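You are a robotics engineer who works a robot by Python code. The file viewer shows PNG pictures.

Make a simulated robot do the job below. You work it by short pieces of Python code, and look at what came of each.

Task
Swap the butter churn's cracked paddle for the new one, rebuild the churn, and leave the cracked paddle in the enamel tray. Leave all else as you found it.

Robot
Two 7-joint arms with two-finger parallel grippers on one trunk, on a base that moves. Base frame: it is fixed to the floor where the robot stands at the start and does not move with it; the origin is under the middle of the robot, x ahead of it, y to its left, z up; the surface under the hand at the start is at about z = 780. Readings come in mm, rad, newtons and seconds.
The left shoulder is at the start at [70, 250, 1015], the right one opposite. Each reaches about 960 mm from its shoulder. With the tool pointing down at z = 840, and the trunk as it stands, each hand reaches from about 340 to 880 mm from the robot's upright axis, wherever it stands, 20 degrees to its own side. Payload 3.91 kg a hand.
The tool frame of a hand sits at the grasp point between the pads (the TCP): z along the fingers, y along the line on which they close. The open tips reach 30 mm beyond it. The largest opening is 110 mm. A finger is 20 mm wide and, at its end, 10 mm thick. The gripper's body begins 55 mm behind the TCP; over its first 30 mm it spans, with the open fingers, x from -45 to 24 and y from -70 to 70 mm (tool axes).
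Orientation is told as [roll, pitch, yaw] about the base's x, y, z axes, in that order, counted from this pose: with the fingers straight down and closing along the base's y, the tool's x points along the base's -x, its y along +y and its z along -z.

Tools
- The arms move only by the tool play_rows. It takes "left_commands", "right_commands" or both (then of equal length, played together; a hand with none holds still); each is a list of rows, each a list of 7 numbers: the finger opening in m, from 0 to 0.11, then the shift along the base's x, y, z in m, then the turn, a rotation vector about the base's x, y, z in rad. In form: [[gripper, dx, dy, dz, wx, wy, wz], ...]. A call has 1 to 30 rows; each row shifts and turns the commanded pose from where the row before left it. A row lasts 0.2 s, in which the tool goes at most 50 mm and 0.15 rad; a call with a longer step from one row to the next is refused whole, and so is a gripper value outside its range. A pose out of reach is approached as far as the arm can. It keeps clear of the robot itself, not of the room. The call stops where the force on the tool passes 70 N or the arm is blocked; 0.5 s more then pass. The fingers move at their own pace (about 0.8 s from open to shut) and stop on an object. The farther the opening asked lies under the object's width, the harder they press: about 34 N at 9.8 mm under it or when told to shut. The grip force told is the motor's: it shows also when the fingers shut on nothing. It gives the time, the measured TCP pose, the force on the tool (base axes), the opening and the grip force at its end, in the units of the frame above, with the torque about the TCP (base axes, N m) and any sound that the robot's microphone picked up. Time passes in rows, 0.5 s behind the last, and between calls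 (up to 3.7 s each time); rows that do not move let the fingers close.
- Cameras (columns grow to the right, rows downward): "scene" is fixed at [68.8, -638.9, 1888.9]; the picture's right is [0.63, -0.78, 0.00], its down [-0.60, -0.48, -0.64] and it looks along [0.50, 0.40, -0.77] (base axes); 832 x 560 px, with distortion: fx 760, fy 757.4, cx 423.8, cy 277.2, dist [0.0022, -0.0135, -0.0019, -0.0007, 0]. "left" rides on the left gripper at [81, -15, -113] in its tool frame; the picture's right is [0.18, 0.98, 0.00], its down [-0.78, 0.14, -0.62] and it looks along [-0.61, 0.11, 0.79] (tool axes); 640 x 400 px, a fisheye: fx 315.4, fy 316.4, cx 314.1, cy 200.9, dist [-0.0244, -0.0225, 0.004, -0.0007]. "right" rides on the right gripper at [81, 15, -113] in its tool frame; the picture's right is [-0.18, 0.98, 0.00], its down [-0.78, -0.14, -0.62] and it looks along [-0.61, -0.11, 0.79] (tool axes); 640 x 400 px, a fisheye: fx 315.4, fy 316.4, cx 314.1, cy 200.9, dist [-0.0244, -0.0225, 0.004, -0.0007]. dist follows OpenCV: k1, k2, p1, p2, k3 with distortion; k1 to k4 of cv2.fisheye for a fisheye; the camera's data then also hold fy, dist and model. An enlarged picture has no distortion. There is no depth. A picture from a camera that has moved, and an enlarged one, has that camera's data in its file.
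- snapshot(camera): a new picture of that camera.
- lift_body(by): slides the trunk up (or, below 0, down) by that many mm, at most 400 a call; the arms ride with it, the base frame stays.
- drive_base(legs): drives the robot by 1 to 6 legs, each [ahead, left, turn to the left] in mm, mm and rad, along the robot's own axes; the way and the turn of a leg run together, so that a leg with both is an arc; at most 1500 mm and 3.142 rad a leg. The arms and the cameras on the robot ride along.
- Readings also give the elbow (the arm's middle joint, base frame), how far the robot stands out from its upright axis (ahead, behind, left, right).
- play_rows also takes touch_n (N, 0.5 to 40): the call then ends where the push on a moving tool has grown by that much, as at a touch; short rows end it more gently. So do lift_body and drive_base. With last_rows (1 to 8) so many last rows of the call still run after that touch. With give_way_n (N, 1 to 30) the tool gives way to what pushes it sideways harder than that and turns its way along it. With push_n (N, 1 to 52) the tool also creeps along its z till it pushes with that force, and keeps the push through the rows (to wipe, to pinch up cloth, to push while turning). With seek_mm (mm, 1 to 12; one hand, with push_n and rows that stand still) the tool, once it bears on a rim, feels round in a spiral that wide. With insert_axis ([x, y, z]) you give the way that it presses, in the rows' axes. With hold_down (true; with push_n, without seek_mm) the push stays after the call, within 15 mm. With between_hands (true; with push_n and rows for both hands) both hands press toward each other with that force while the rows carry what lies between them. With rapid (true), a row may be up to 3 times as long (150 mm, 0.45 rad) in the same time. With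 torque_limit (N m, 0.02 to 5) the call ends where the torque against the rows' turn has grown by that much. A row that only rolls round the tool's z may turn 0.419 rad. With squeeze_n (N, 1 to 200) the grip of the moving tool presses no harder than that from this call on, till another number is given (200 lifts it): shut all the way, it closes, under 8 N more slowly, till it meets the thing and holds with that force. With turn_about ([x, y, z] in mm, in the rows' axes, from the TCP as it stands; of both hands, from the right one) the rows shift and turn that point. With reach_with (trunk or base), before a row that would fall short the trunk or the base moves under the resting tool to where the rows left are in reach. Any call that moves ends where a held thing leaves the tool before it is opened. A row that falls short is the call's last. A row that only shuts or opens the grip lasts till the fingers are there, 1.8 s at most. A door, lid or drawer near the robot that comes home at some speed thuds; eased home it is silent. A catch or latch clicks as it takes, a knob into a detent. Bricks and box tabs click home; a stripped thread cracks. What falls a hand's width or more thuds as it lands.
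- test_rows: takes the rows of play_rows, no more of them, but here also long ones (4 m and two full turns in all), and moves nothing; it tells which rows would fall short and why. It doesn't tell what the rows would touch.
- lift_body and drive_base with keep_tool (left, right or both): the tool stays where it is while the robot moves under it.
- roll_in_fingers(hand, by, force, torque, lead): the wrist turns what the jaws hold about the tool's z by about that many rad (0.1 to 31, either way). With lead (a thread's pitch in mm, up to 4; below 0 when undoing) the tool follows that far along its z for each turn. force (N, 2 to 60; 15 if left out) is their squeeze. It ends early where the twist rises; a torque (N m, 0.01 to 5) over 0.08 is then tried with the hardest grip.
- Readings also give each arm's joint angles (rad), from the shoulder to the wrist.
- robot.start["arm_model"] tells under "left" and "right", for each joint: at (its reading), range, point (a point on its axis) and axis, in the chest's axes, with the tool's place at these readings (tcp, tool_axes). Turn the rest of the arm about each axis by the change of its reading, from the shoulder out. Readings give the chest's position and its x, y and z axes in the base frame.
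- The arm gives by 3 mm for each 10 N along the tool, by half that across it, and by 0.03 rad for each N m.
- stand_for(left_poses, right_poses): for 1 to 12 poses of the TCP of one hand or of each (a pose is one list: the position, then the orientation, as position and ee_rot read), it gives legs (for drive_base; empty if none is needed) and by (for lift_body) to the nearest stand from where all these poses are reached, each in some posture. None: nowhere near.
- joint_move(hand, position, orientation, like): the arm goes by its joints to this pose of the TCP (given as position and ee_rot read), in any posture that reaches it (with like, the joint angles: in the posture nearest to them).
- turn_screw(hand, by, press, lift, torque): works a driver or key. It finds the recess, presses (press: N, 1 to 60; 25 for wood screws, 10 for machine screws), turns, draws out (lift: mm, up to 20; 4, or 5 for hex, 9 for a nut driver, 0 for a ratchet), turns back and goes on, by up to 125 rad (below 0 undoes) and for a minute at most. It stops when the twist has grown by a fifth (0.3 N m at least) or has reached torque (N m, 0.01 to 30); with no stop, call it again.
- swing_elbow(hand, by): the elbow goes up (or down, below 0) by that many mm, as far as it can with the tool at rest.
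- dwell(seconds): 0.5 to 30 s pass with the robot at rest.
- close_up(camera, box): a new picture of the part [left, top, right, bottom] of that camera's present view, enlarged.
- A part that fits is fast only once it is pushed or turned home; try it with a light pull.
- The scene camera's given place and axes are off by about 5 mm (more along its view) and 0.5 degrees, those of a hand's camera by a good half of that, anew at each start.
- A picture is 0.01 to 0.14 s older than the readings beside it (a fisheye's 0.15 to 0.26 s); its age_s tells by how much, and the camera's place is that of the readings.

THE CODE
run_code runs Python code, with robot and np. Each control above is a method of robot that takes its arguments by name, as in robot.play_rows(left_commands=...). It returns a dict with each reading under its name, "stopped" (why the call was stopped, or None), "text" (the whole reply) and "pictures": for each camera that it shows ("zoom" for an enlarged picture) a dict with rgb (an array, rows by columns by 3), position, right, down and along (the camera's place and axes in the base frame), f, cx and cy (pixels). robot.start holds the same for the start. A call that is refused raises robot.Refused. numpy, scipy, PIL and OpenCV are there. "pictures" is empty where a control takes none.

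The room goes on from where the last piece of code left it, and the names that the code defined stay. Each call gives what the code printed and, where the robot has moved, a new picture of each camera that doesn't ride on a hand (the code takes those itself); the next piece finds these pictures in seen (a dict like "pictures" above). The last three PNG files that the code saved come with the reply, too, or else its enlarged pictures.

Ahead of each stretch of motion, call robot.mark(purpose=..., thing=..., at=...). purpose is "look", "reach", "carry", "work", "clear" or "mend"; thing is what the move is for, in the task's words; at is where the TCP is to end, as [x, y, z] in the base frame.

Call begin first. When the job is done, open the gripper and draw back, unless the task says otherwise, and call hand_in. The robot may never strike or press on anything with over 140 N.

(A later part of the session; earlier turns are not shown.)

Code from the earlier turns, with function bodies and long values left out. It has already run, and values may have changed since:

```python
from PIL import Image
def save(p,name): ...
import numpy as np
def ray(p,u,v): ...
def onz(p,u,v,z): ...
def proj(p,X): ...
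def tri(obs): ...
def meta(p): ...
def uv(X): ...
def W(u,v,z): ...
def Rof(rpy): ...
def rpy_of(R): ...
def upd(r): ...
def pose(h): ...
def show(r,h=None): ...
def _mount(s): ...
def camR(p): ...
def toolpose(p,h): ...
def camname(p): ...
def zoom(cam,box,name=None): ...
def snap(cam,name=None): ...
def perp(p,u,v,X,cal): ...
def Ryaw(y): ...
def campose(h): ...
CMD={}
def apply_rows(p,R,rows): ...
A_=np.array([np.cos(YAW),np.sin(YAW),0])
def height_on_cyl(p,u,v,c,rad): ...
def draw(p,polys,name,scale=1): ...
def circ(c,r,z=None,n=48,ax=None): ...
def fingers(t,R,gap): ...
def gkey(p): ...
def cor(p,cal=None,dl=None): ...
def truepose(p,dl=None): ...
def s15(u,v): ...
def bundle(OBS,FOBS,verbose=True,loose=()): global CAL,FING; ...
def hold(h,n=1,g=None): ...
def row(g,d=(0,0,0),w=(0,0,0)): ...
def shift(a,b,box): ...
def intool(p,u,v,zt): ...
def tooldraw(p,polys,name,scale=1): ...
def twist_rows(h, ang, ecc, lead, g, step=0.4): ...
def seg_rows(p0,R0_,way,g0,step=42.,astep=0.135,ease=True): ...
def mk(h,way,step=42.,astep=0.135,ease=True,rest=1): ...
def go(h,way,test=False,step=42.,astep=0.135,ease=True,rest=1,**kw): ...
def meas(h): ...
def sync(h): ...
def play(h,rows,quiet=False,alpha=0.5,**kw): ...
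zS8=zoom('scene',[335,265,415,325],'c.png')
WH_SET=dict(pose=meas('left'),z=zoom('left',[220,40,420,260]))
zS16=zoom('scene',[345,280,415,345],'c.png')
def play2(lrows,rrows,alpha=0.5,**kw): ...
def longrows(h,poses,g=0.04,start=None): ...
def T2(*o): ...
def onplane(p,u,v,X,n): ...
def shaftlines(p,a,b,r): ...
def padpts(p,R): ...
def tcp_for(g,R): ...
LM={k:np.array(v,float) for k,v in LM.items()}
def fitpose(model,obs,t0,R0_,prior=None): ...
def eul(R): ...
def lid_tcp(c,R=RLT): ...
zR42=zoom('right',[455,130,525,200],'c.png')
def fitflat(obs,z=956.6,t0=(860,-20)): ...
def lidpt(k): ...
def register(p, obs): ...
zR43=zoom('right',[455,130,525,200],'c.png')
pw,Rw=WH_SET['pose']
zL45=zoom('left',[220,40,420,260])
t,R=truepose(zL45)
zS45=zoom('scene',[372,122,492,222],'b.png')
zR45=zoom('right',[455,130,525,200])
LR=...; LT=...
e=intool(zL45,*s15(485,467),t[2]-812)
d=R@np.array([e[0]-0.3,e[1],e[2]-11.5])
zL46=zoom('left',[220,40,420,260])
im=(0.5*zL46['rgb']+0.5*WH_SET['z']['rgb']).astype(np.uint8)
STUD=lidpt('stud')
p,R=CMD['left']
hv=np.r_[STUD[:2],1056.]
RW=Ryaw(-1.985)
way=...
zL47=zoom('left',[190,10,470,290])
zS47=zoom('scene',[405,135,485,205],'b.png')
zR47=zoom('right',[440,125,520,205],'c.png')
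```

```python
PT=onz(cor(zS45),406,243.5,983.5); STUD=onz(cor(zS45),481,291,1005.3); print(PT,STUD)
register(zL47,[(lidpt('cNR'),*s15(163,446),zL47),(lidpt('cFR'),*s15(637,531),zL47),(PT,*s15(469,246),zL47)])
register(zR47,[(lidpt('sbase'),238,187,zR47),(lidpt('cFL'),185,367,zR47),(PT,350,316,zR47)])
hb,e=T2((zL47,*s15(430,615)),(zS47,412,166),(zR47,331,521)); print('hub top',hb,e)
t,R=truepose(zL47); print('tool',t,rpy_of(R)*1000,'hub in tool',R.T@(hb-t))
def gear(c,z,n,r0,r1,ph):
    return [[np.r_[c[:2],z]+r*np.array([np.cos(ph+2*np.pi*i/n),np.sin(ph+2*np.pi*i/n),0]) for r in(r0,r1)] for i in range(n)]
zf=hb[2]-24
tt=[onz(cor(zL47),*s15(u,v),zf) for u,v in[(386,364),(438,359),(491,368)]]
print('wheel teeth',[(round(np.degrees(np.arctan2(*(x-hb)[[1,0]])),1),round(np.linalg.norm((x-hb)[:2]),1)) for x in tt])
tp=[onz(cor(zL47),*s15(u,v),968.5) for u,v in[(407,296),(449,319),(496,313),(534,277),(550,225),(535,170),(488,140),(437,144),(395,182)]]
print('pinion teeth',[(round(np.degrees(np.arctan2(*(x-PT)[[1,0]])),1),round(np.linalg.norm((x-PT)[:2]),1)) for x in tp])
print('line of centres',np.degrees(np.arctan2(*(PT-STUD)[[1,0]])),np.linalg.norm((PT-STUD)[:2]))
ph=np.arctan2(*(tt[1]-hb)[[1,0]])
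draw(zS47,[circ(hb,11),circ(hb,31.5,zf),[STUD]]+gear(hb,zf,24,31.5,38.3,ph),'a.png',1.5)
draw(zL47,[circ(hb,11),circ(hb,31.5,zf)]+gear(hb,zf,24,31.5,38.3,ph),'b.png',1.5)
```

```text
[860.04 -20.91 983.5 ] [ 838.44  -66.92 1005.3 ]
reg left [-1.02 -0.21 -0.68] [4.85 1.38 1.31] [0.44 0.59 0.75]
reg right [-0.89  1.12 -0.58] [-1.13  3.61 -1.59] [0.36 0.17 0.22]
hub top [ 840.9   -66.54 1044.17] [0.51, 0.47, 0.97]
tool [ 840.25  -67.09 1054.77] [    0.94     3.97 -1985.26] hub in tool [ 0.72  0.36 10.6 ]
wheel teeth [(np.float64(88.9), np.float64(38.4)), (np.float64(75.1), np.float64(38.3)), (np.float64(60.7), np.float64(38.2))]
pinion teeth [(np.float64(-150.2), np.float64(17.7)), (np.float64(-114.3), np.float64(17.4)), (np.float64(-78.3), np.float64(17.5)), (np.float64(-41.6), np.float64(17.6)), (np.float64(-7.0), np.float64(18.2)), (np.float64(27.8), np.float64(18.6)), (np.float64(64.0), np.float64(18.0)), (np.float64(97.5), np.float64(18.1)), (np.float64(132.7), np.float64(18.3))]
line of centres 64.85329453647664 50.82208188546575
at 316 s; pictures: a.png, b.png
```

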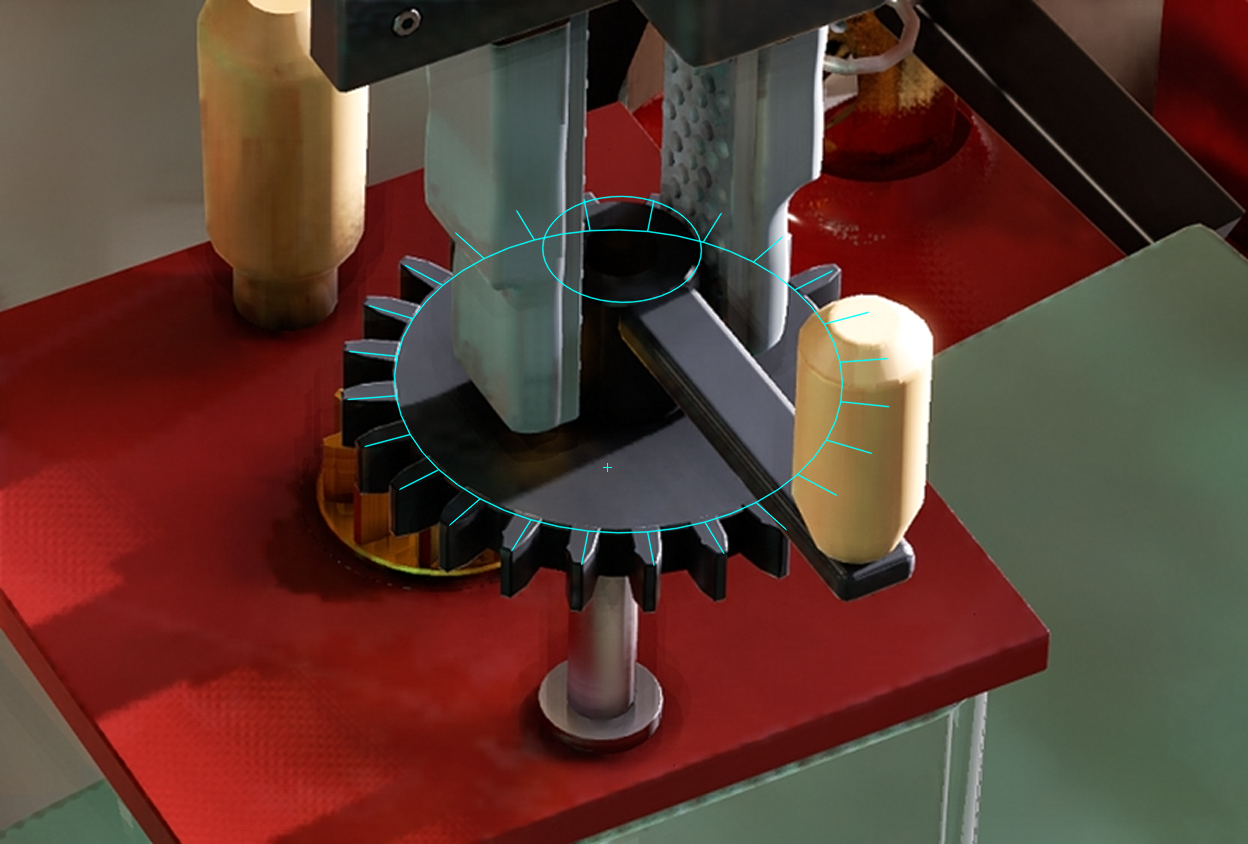

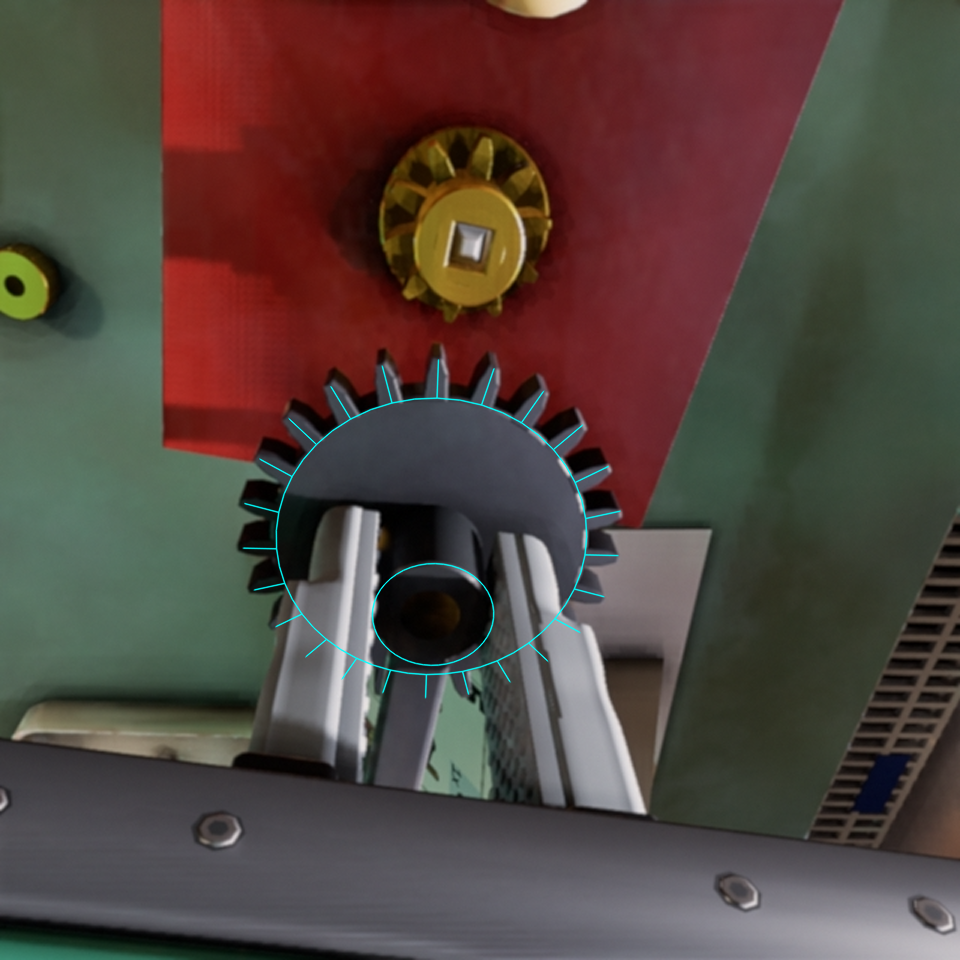

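```python
r=play('left',[row(0,(-2.2,-0.1,-2),(0,0,-0.04)),row(0,(0,0,-3))]+[row(0,(0,0,-3.6))]*9+[row(0)],touch_n=4)
zL48=zoom('left',[250,40,390,180],'a.png'); zS48=zoom('scene',[405,140,485,210],'b.png'); zR48=zoom('right',[440,120,520,200],'c.png')
```

```text
t 318.2 stopped: None
  left p [ 836.8  -66.5 1016.2] rot [0.002, 0.004, -2.025] F [ 0.4 -0.5 -3.5] T [0.03, -0.03, 0.01] gap 21.6 gf 34.6 q [1.4, 0.54, -1.42, 1.57, 1.42, -1.63, -0.72]
  > left joints allow a turn about the tool's z of: [2.269, -3.84]
  meas [ 837.65  -66.95 1016.24] [0.0001, 0.0032, -2.0238]  minus cmd [ 0.24 -0.43 -2.  ] [0.0036, 0.0001, 0.0026]
at 318 s; pictures: scene, a.png, b.png, c.png
```

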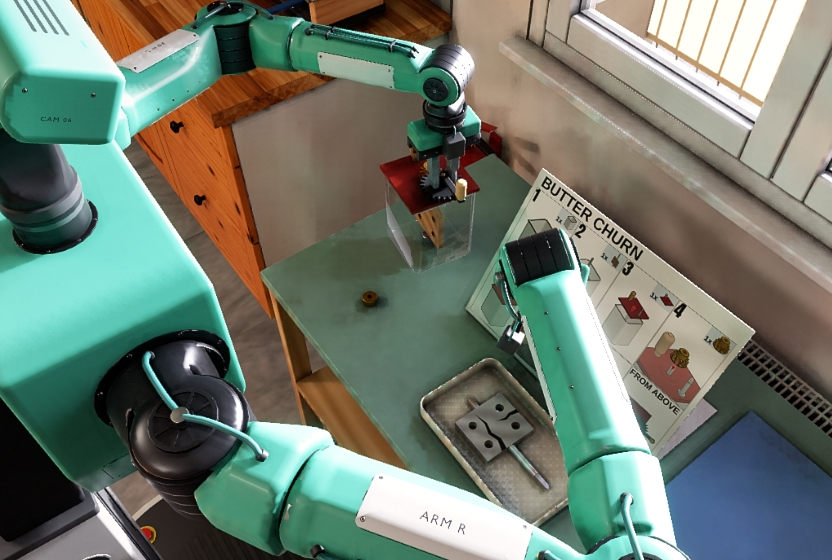

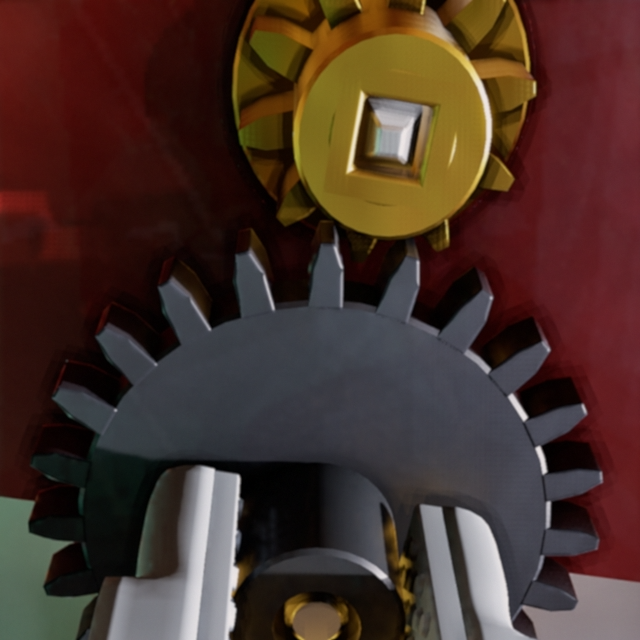

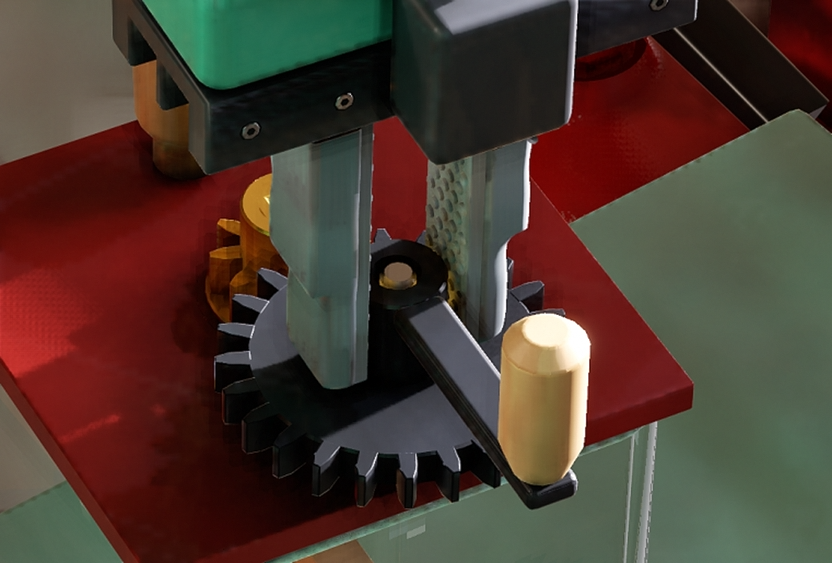

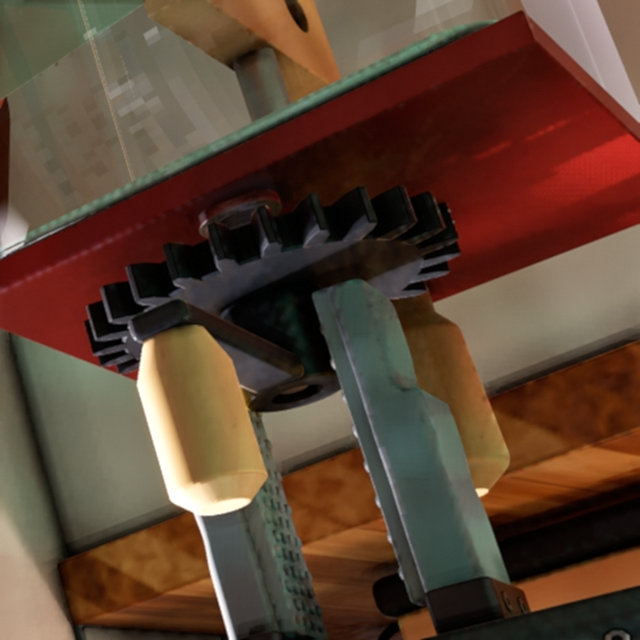

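```python
r=play('left',[row(0,(0.4,0,-3))]+[row(0,(0,0,-2.5))]*6,touch_n=6)
zL49=zoom('left',[220,40,420,260],'a.png'); zS49=zoom('scene',[405,140,485,210],'b.png'); zR49=zoom('right',[440,120,520,200],'c.png')
```

```text
t 320.3 stopped: stopped in row 7 (left hand): the force on the tool changed by as much as was asked; the commanded pose now lies on the row's line, as far along as the tool got
  left p [ 837.5  -66.6 1004.2] rot [0.002, 0.004, -2.025] F [ 0.7 -1.3 -3. ] T [0.03, -0.04, -0.02] gap 21.6 gf 34.0 q [1.38, 0.54, -1.42, 1.57, 1.4, -1.62, -0.73]
  > left joints allow a turn about the tool's z of: [2.269, -3.84]
  > stopped in row 7 (left hand): the force on the tool changed by as much as was asked; the commanded pose now lies on the row's line, as far along as the tool got
  meas [ 837.9   -66.22 1003.51] [0.0003, 0.0036, -2.0243]  minus cmd [-0.03  0.52  4.27] [0.002, -0.0003, 0.0008]
at 320 s; pictures: scene, a.png, b.png, c.png
```

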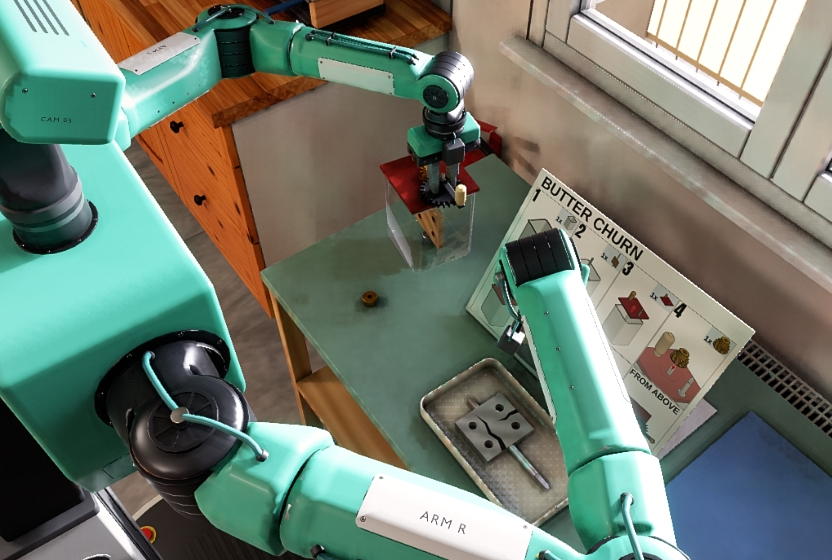

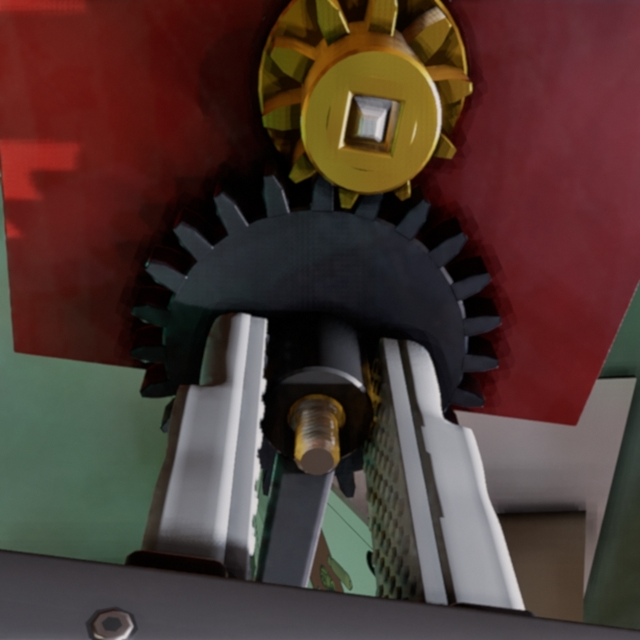

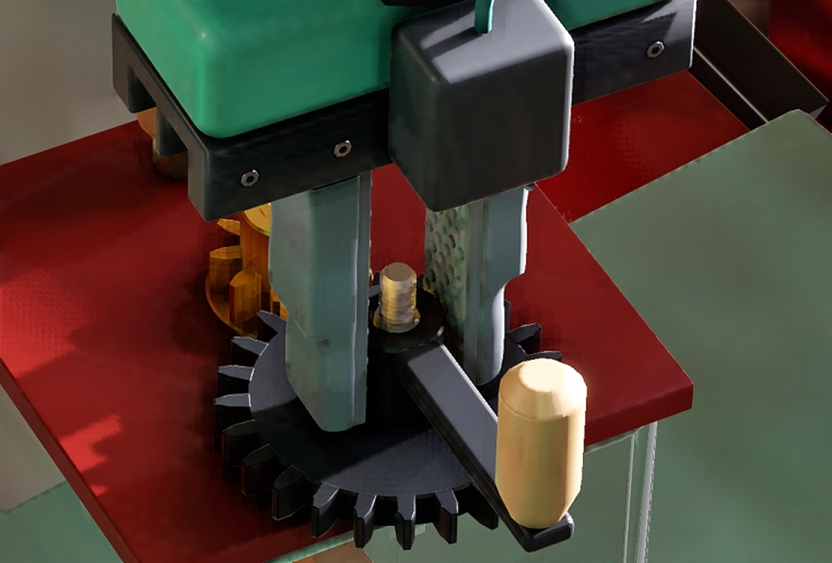

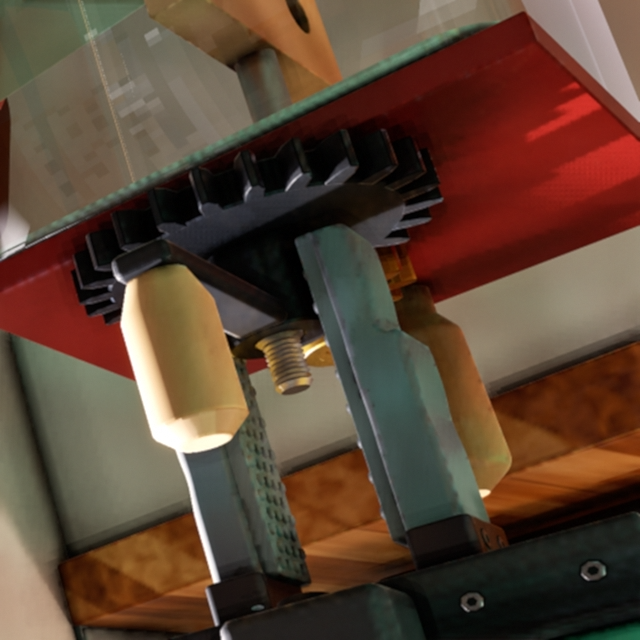

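```python
r=play('left',[row(0,(0,0,-1.0)),row(0),row(0.038),row(0.038)],quiet=True)
p,R=CMD['left']; NT=onz(cor(zS16),326,143,796); print(NT,onz(cor(zS8),366,296,796)); RNt=Ryaw(-0.3)
robot.mark(purpose='reach',thing='brass nut',at=[float(NT[0]),float(NT[1]),813.5])
way=[(p+[0,0,55],None,0.04,28),(W(725,150,1062),Ryaw(-1.5),0.04),(W(665,148,970),Ryaw(-0.9),0.04),(NT+[0,0,62],RNt,0.04),(NT+[0,0,42],RNt,0.04,20)]
r=go('left',way,rest=2)
zL50=zoom('left',[255,90,385,220]); t,R=truepose(zL50)
tooldraw(zL50,[circ([0,0,t[2]-796],13.5),[[0,0,t[2]-796]]],'a.png',1.5)
zS50=zoom('scene',[372,122,492,222],'b.png'); zS50n=zoom('scene',[340,270,400,320]); draw(zS50n,fingers(t,R,r['left_finger_gap'])+[circ(NT,13.5),circ(NT-[0,0,16],13.5)],'c.png')
```

```text
[674.83 -27.22 796.  ] [674.89 -27.42 796.  ]
t 325.2 stopped: None
  left p [675.2 -25.6 841.3] rot [0.006, 0.0, -0.301] F [ 0.1 -0.5  0.3] T [0.0, 0.01, -0.02] gap 39.9 gf 0.0 q [1.01, 0.66, -1.5, 1.96, 1.06, -1.49, 1.29]
  > left joints allow a turn about the tool's z of: [4.538, -2.269]
  meas [675.9  -25.3  840.89] [0.0053, -0.0007, -0.3002]  minus cmd [1.07 1.92 2.89] [0.0048, -0.0023, -0.0002]
at 325 s; pictures: scene, a.png, b.png, c.png
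```

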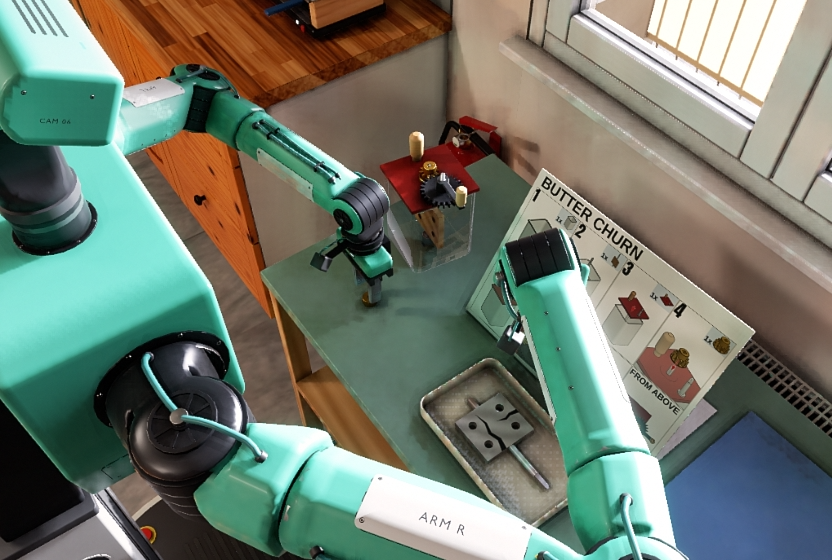

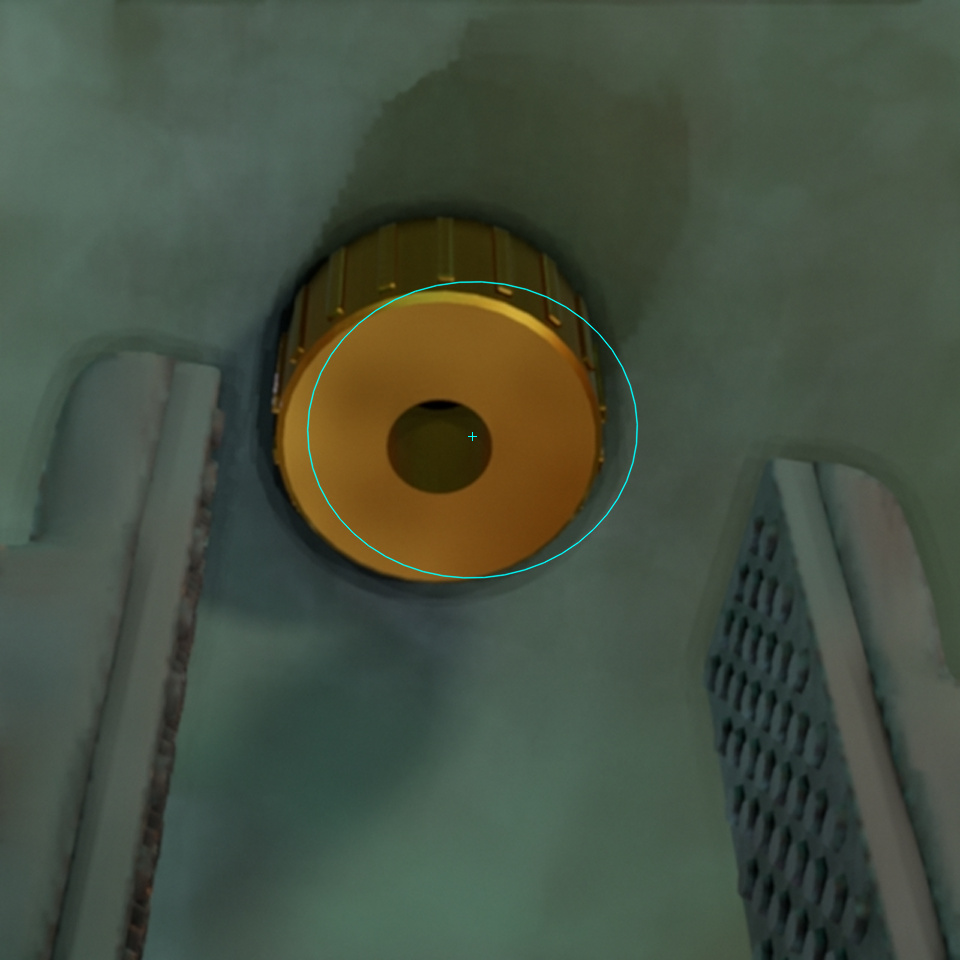

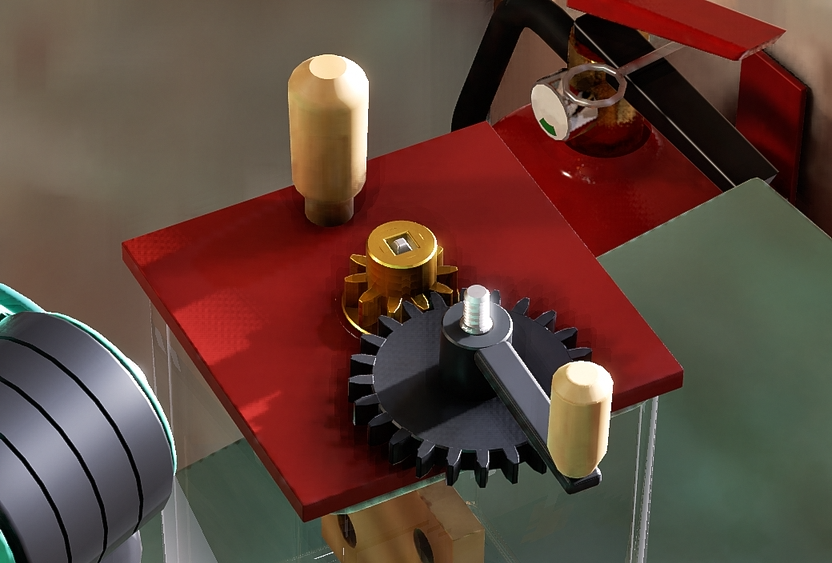

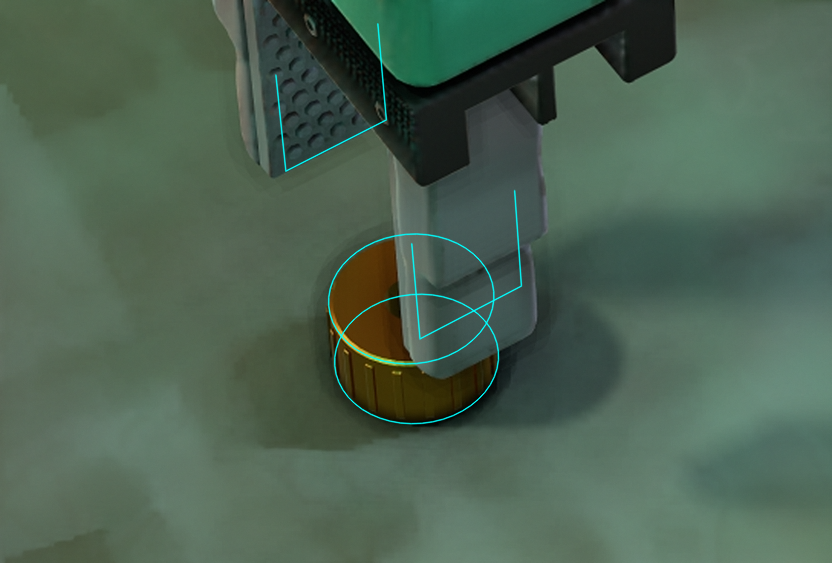

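```python
e=intool(zL50,*s15(440,446),t[2]-796); print(e, T2((zL50,*s15(440,446)),(zS16,326,143)))
p,R=CMD['left']; d=R@np.array([e[0],e[1],e[2]-17.3]); print(d)
r=play('left',[row(0.04,d*[0.6,0.6,0.4],(-0.003,0.001,0)),row(0.04,d*[0.4,0.4,0.4]),row(0.04,d*[0,0,0.2]),row(0.04),row(0.04)])
zL51=zoom('left',[265,120,375,230]); t,R=truepose(zL51)
tooldraw(zL51,[circ([0,0,t[2]-796],13.2),[[0,0,t[2]-796]]],'a.png',1.5)
zS51n=zoom('scene',[340,270,400,320]); draw(zS51n,fingers(t,R,r['left_finger_gap'])+[circ(NT,13.5)],'c.png'); print(t)
```

```text
[-1.35 -2.41 44.49] (array([675.64, -27.42, 796.79]), [1.09, 1.09])
[  0.6   -2.64 -27.19]
t 326.3 stopped: None
  left p [674.3 -27.8 814.4] rot [0.005, 0.001, -0.302] F [-0.2  0.4  0.3] T [-0.01, -0.01, -0.04] gap 39.9 gf 0.1 q [0.98, 0.64, -1.51, 1.91, 1.02, -1.45, 1.27]
  > left joints allow a turn about the tool's z of: [4.538, -2.443]
  meas [675.06 -27.34 813.61] [0.0044, 0.0001, -0.3008]  minus cmd [-0.91  1.56  1.36] [0.0048, -0.0011, -0.0007]
[675.82 -26.88 812.83]
at 326 s; pictures: scene, a.png, c.png
```

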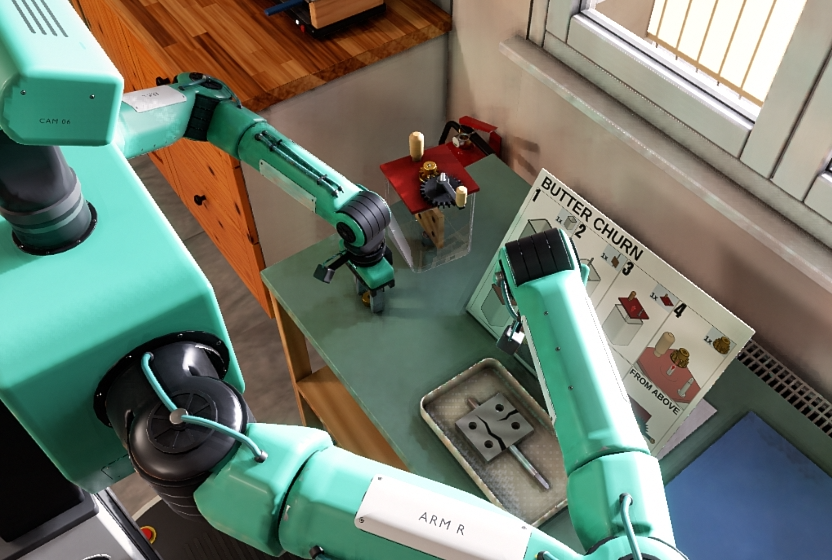

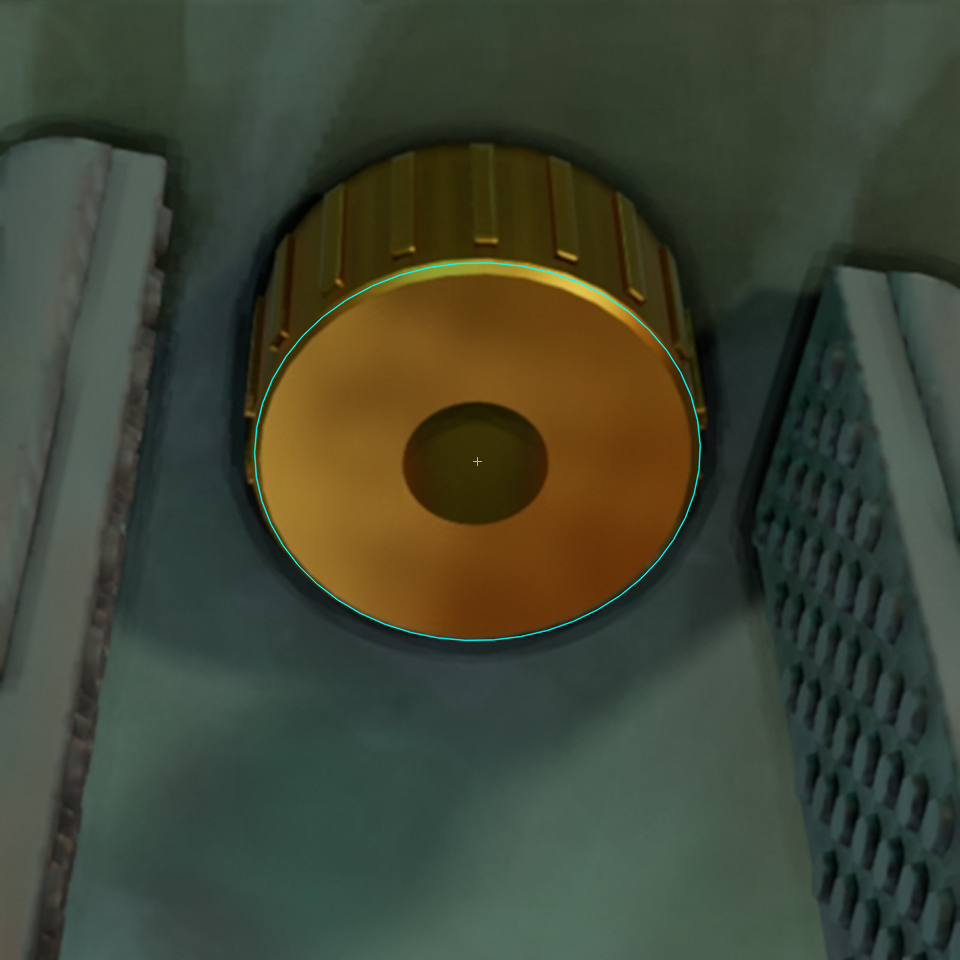

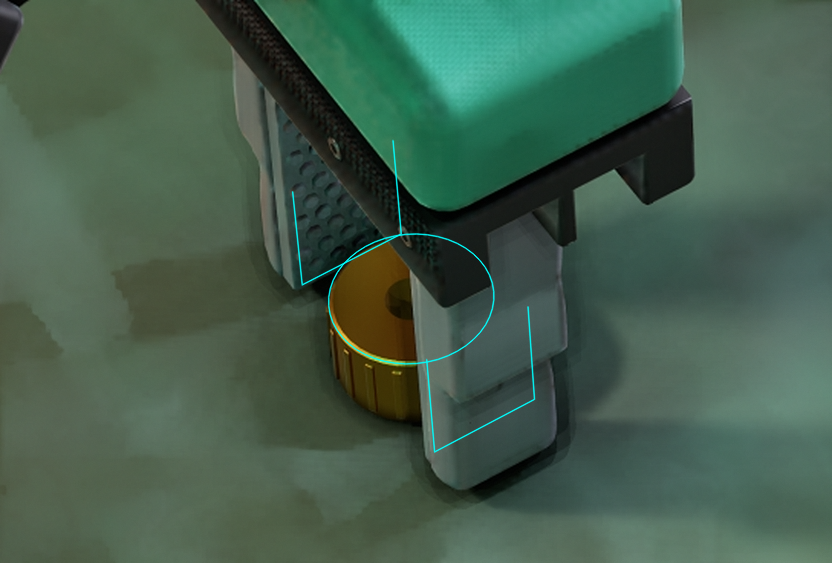

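```python
r=play('left',[row(0.0),row(0.0),row(0.0)],alpha=0.3)
LT,LR,e=fitflat([(k,zS50,*x) for k,x in dict(cNL=(122,243),cFL=(489,122),cFR=(682,371),cNR=(304,506),stud=(477,291),knob=(327,66)).items()]); STUD=lidpt('stud'); print(LT,eul(LR),e,STUD,onz(cor(zS50),477,291,1005.3))
robot.mark(purpose='carry',thing='brass nut onto the stud',at=[float(STUD[0]),float(STUD[1]),1035.])
p,R=CMD['left']; hv=np.r_[STUD[:2],1045.]; RT0=Ryaw(1.3)
way=[(p+[0,0,45],None,0.0,30),(W(668,150,975),Ryaw(0.25),0.0),(W(715,152,1060),Ryaw(0.7),0.0),(hv-A_*30+[0,0,14],RT0,0.0),(hv,RT0,0.0,22)]
r=go('left',way,rest=2)
zL52=zoom('left',[190,10,470,290]); draw(zL52,[[lidpt(k)] for k in LM],'a.png',1.5)
zS52=zoom('scene',[415,140,475,200],'b.png'); zR52=zoom('right',[445,135,515,205],'c.png')
```

```text
t 327.3 stopped: None
  left p [674.5 -27.7 814.8] rot [0.002, -0.003, -0.3] F [ 0.2 -0.5  0.8] T [0.01, 0.0, -0.03] gap 25.6 gf 33.7 q [0.98, 0.64, -1.51, 1.91, 1.01, -1.45, 1.27]
  > left joints allow a turn about the tool's z of: [4.538, -2.443]
  meas [675.6  -28.41 814.43] [0.0025, -0.0029, -0.2998]  minus cmd [ 0.08 -0.29  1.5 ] [-0.0003, -0.0028, 0.0007]
[859.11 -19.08 956.6 ] [  0.     0.   -24.71] [0.18 0.53 0.5  0.26 0.38 0.54] [ 837.79  -65.41 1004.9 ] [ 837.68  -65.97 1005.3 ]
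t 331.0 stopped: None
  left p [ 836.2  -67.5 1045. ] rot [0.003, 0.0, 1.295] F [-0.1  0.6 -0.5] T [0.02, 0.02, 0.01] gap 25.6 gf 34.0 q [1.36, 0.52, -1.29, 1.58, 1.38, -1.74, 2.59]
  > left joints allow a turn about the tool's z of: [5.585, -0.349]
  meas [ 836.47  -67.19 1044.48] [0.0024, -0.0001, 1.2961]  minus cmd [-1.32 -1.78 -0.52] [0.0008, 0.0023, -0.0039]
at 331 s; pictures: scene, a.png, b.png, c.png
```

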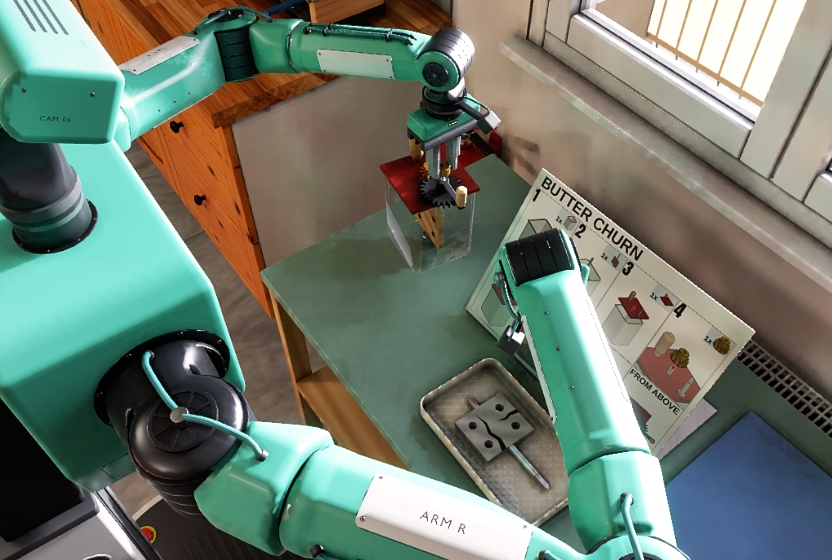

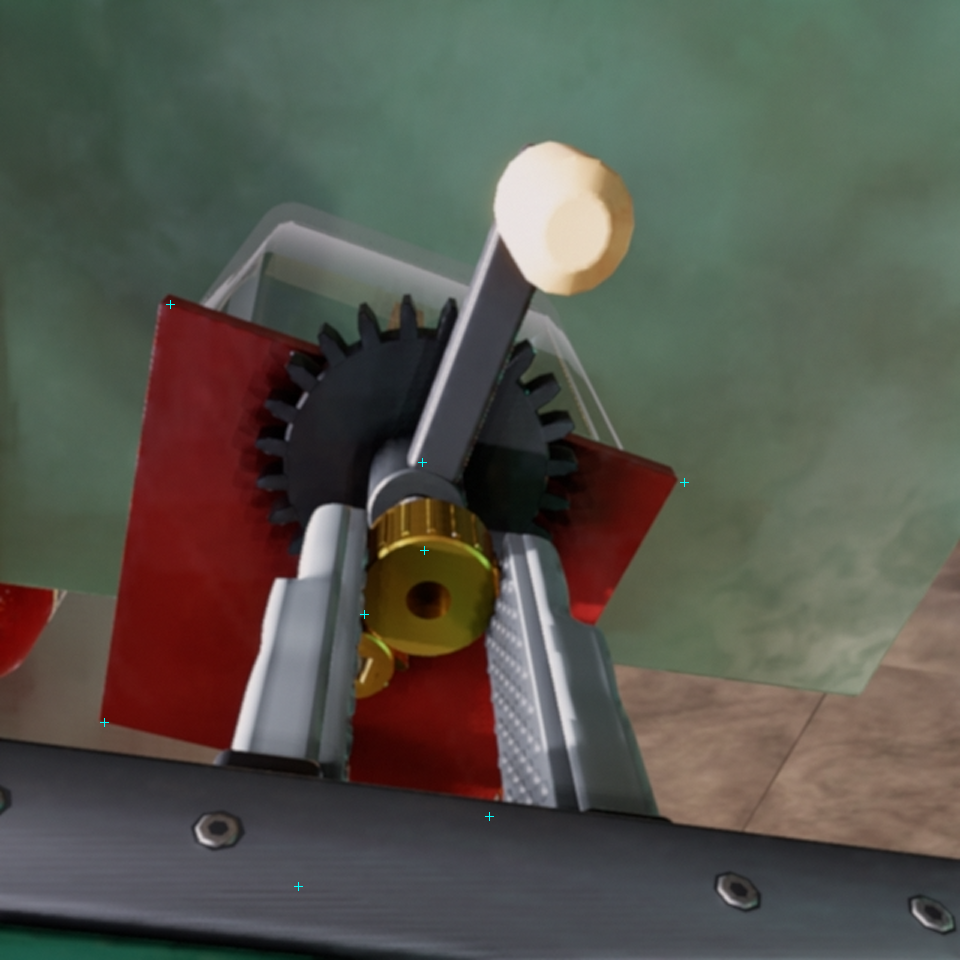

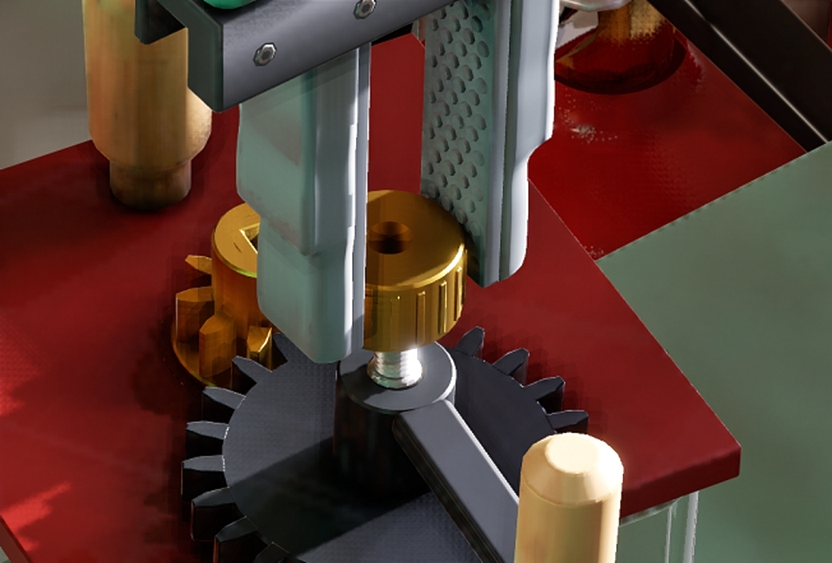

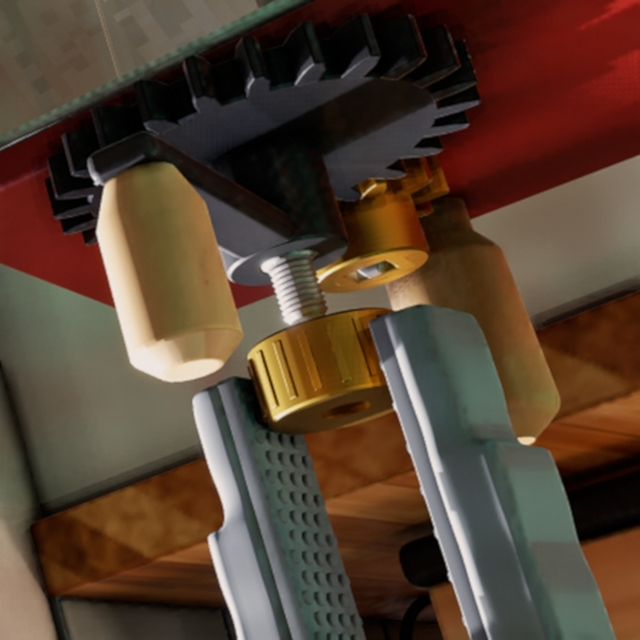

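```python
HB=onz(cor(zS52),395,373,992.6); PT=onz(cor(zS50),402,244,983.5); print('hub',HB,'pinion',PT)
register(zL52,[(lidpt(k),*s15(*x),zL52) for k,x in dict(cFR=(163,302),cNR=(677,479),cFL=(101,723)).items()])
register(zR52,[(HB,287,259,zR52),(PT,373,270,zR52)])
nt,e=T2((zS52,389,238),(zR52,347,411),(zL52,*s15(429,600))); print('nut top',nt,e)
print('S+R',T2((zS52,389,238),(zR52,347,411)),'S+L',T2((zS52,389,238),(zL52,*s15(429,600))))
t,R=truepose(zL52); print(t,rpy_of(R)*1000,'nut in tool',R.T@(nt-t))
draw(zR52,[circ(nt,13.3),circ(nt-[0,0,16],13.3),[HB,HB+[0,0,13]]],'a.png',1.5); draw(zS52,[circ(nt,13.3),circ(nt-[0,0,16],13.3),circ(HB,11)],'b.png',1.5)
```

```text
hub [836.56 -66.82 992.6 ] pinion [859.07 -20.08 983.5 ]
reg left [-1.16  0.56  0.45] [-1.75  3.21 -3.92] [0.25 0.25 0.35]
reg right [-1.02  1.03 -0.67] [-1.12  0.88  0.05] [0.31 0.27]
nut top [ 835.53  -65.54 1025.95] [0.27, 0.17, 0.13]
S+R (array([ 835.07,  -65.95, 1026.23]), [0.14, 0.14]) S+L (array([ 835.66,  -65.26, 1025.45]), [0.1, 0.1])
[ 835.58  -66.32 1044.4 ] [   4.46    2.27 1293.23] nut in tool [-0.78  0.18 18.45]
at 331 s; pictures: a.png, b.png
```

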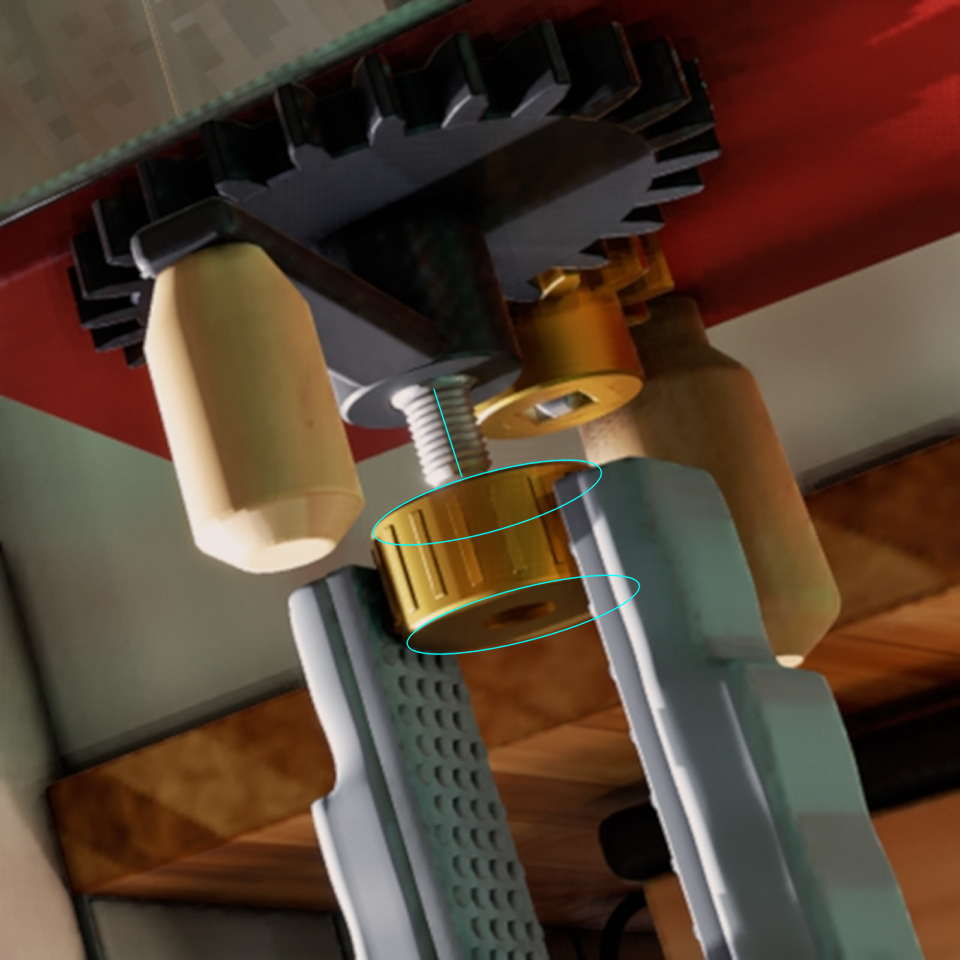

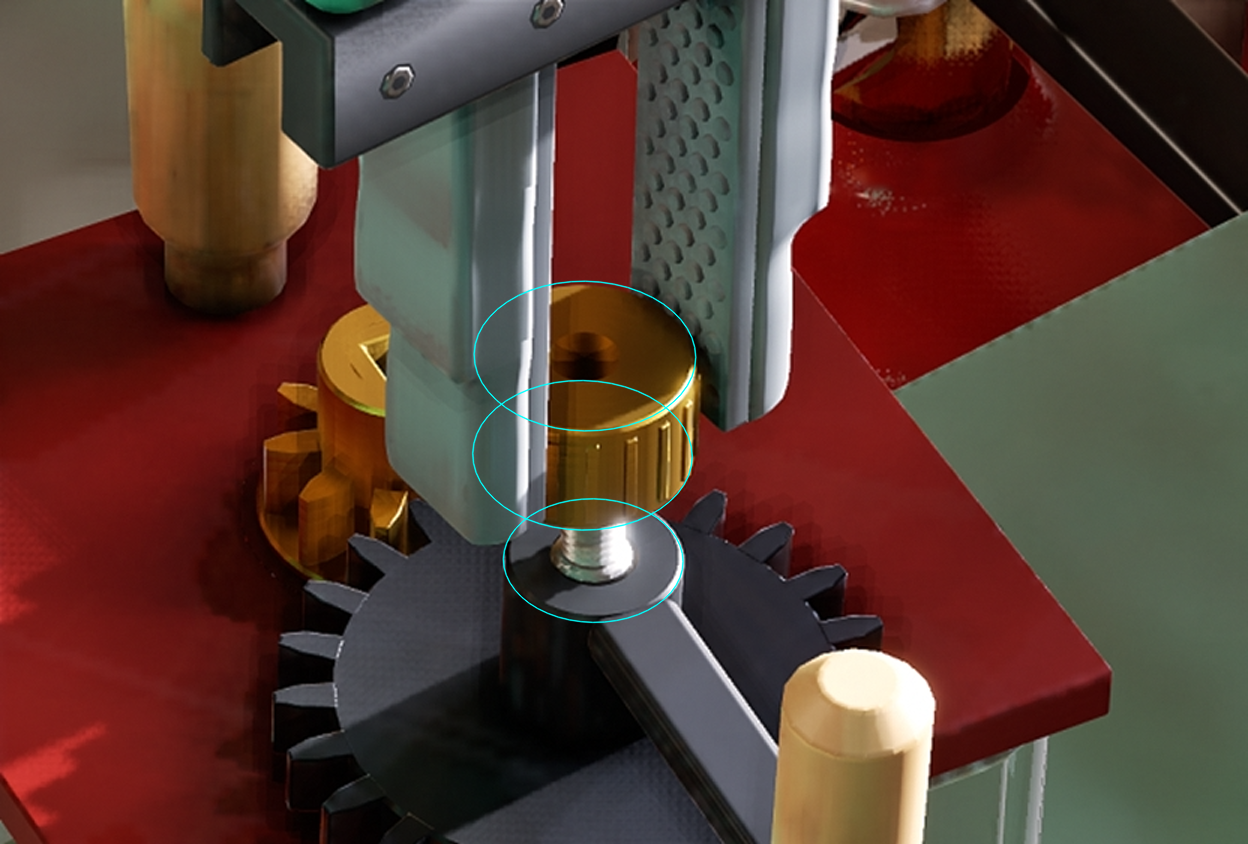

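```python
r=play('left',[row(0,(1.8,-0.6,-1.0),(0,-0.002,0)),row(0,(0,0,-1.5))]+[row(0,(0,0,-1.8))]*6,touch_n=4)
zL53=zoom('left',[265,120,375,230],'a.png'); zS53=zoom('scene',[415,140,475,200],'b.png'); zR53=zoom('right',[445,135,515,205],'c.png')
```

```text
t 332.8 stopped: stopped in row 6 (left hand): the force on the tool changed by as much as was asked; the commanded pose now lies on the row's line, as far along as the tool got
  left p [ 839.4  -68.3 1038.3] rot [0.003, 0.0, 1.295] F [ 0.  -0.7 -1. ] T [-0.01, -0.03, -0.01] gap 25.6 gf 33.7 q [1.35, 0.52, -1.29, 1.57, 1.37, -1.74, 2.58]
  > left joints allow a turn about the tool's z of: [5.585, -0.524]
  > stopped in row 6 (left hand): the force on the tool changed by as much as was asked; the commanded pose now lies on the row's line, as far along as the tool got
  meas [ 839.36  -67.04 1037.67] [0.002, -0.0007, 1.2958]  minus cmd [ 0.43 -0.14  6.23] [0.0009, 0.0026, -0.0023]
at 333 s; pictures: scene, a.png, b.png, c.png
```

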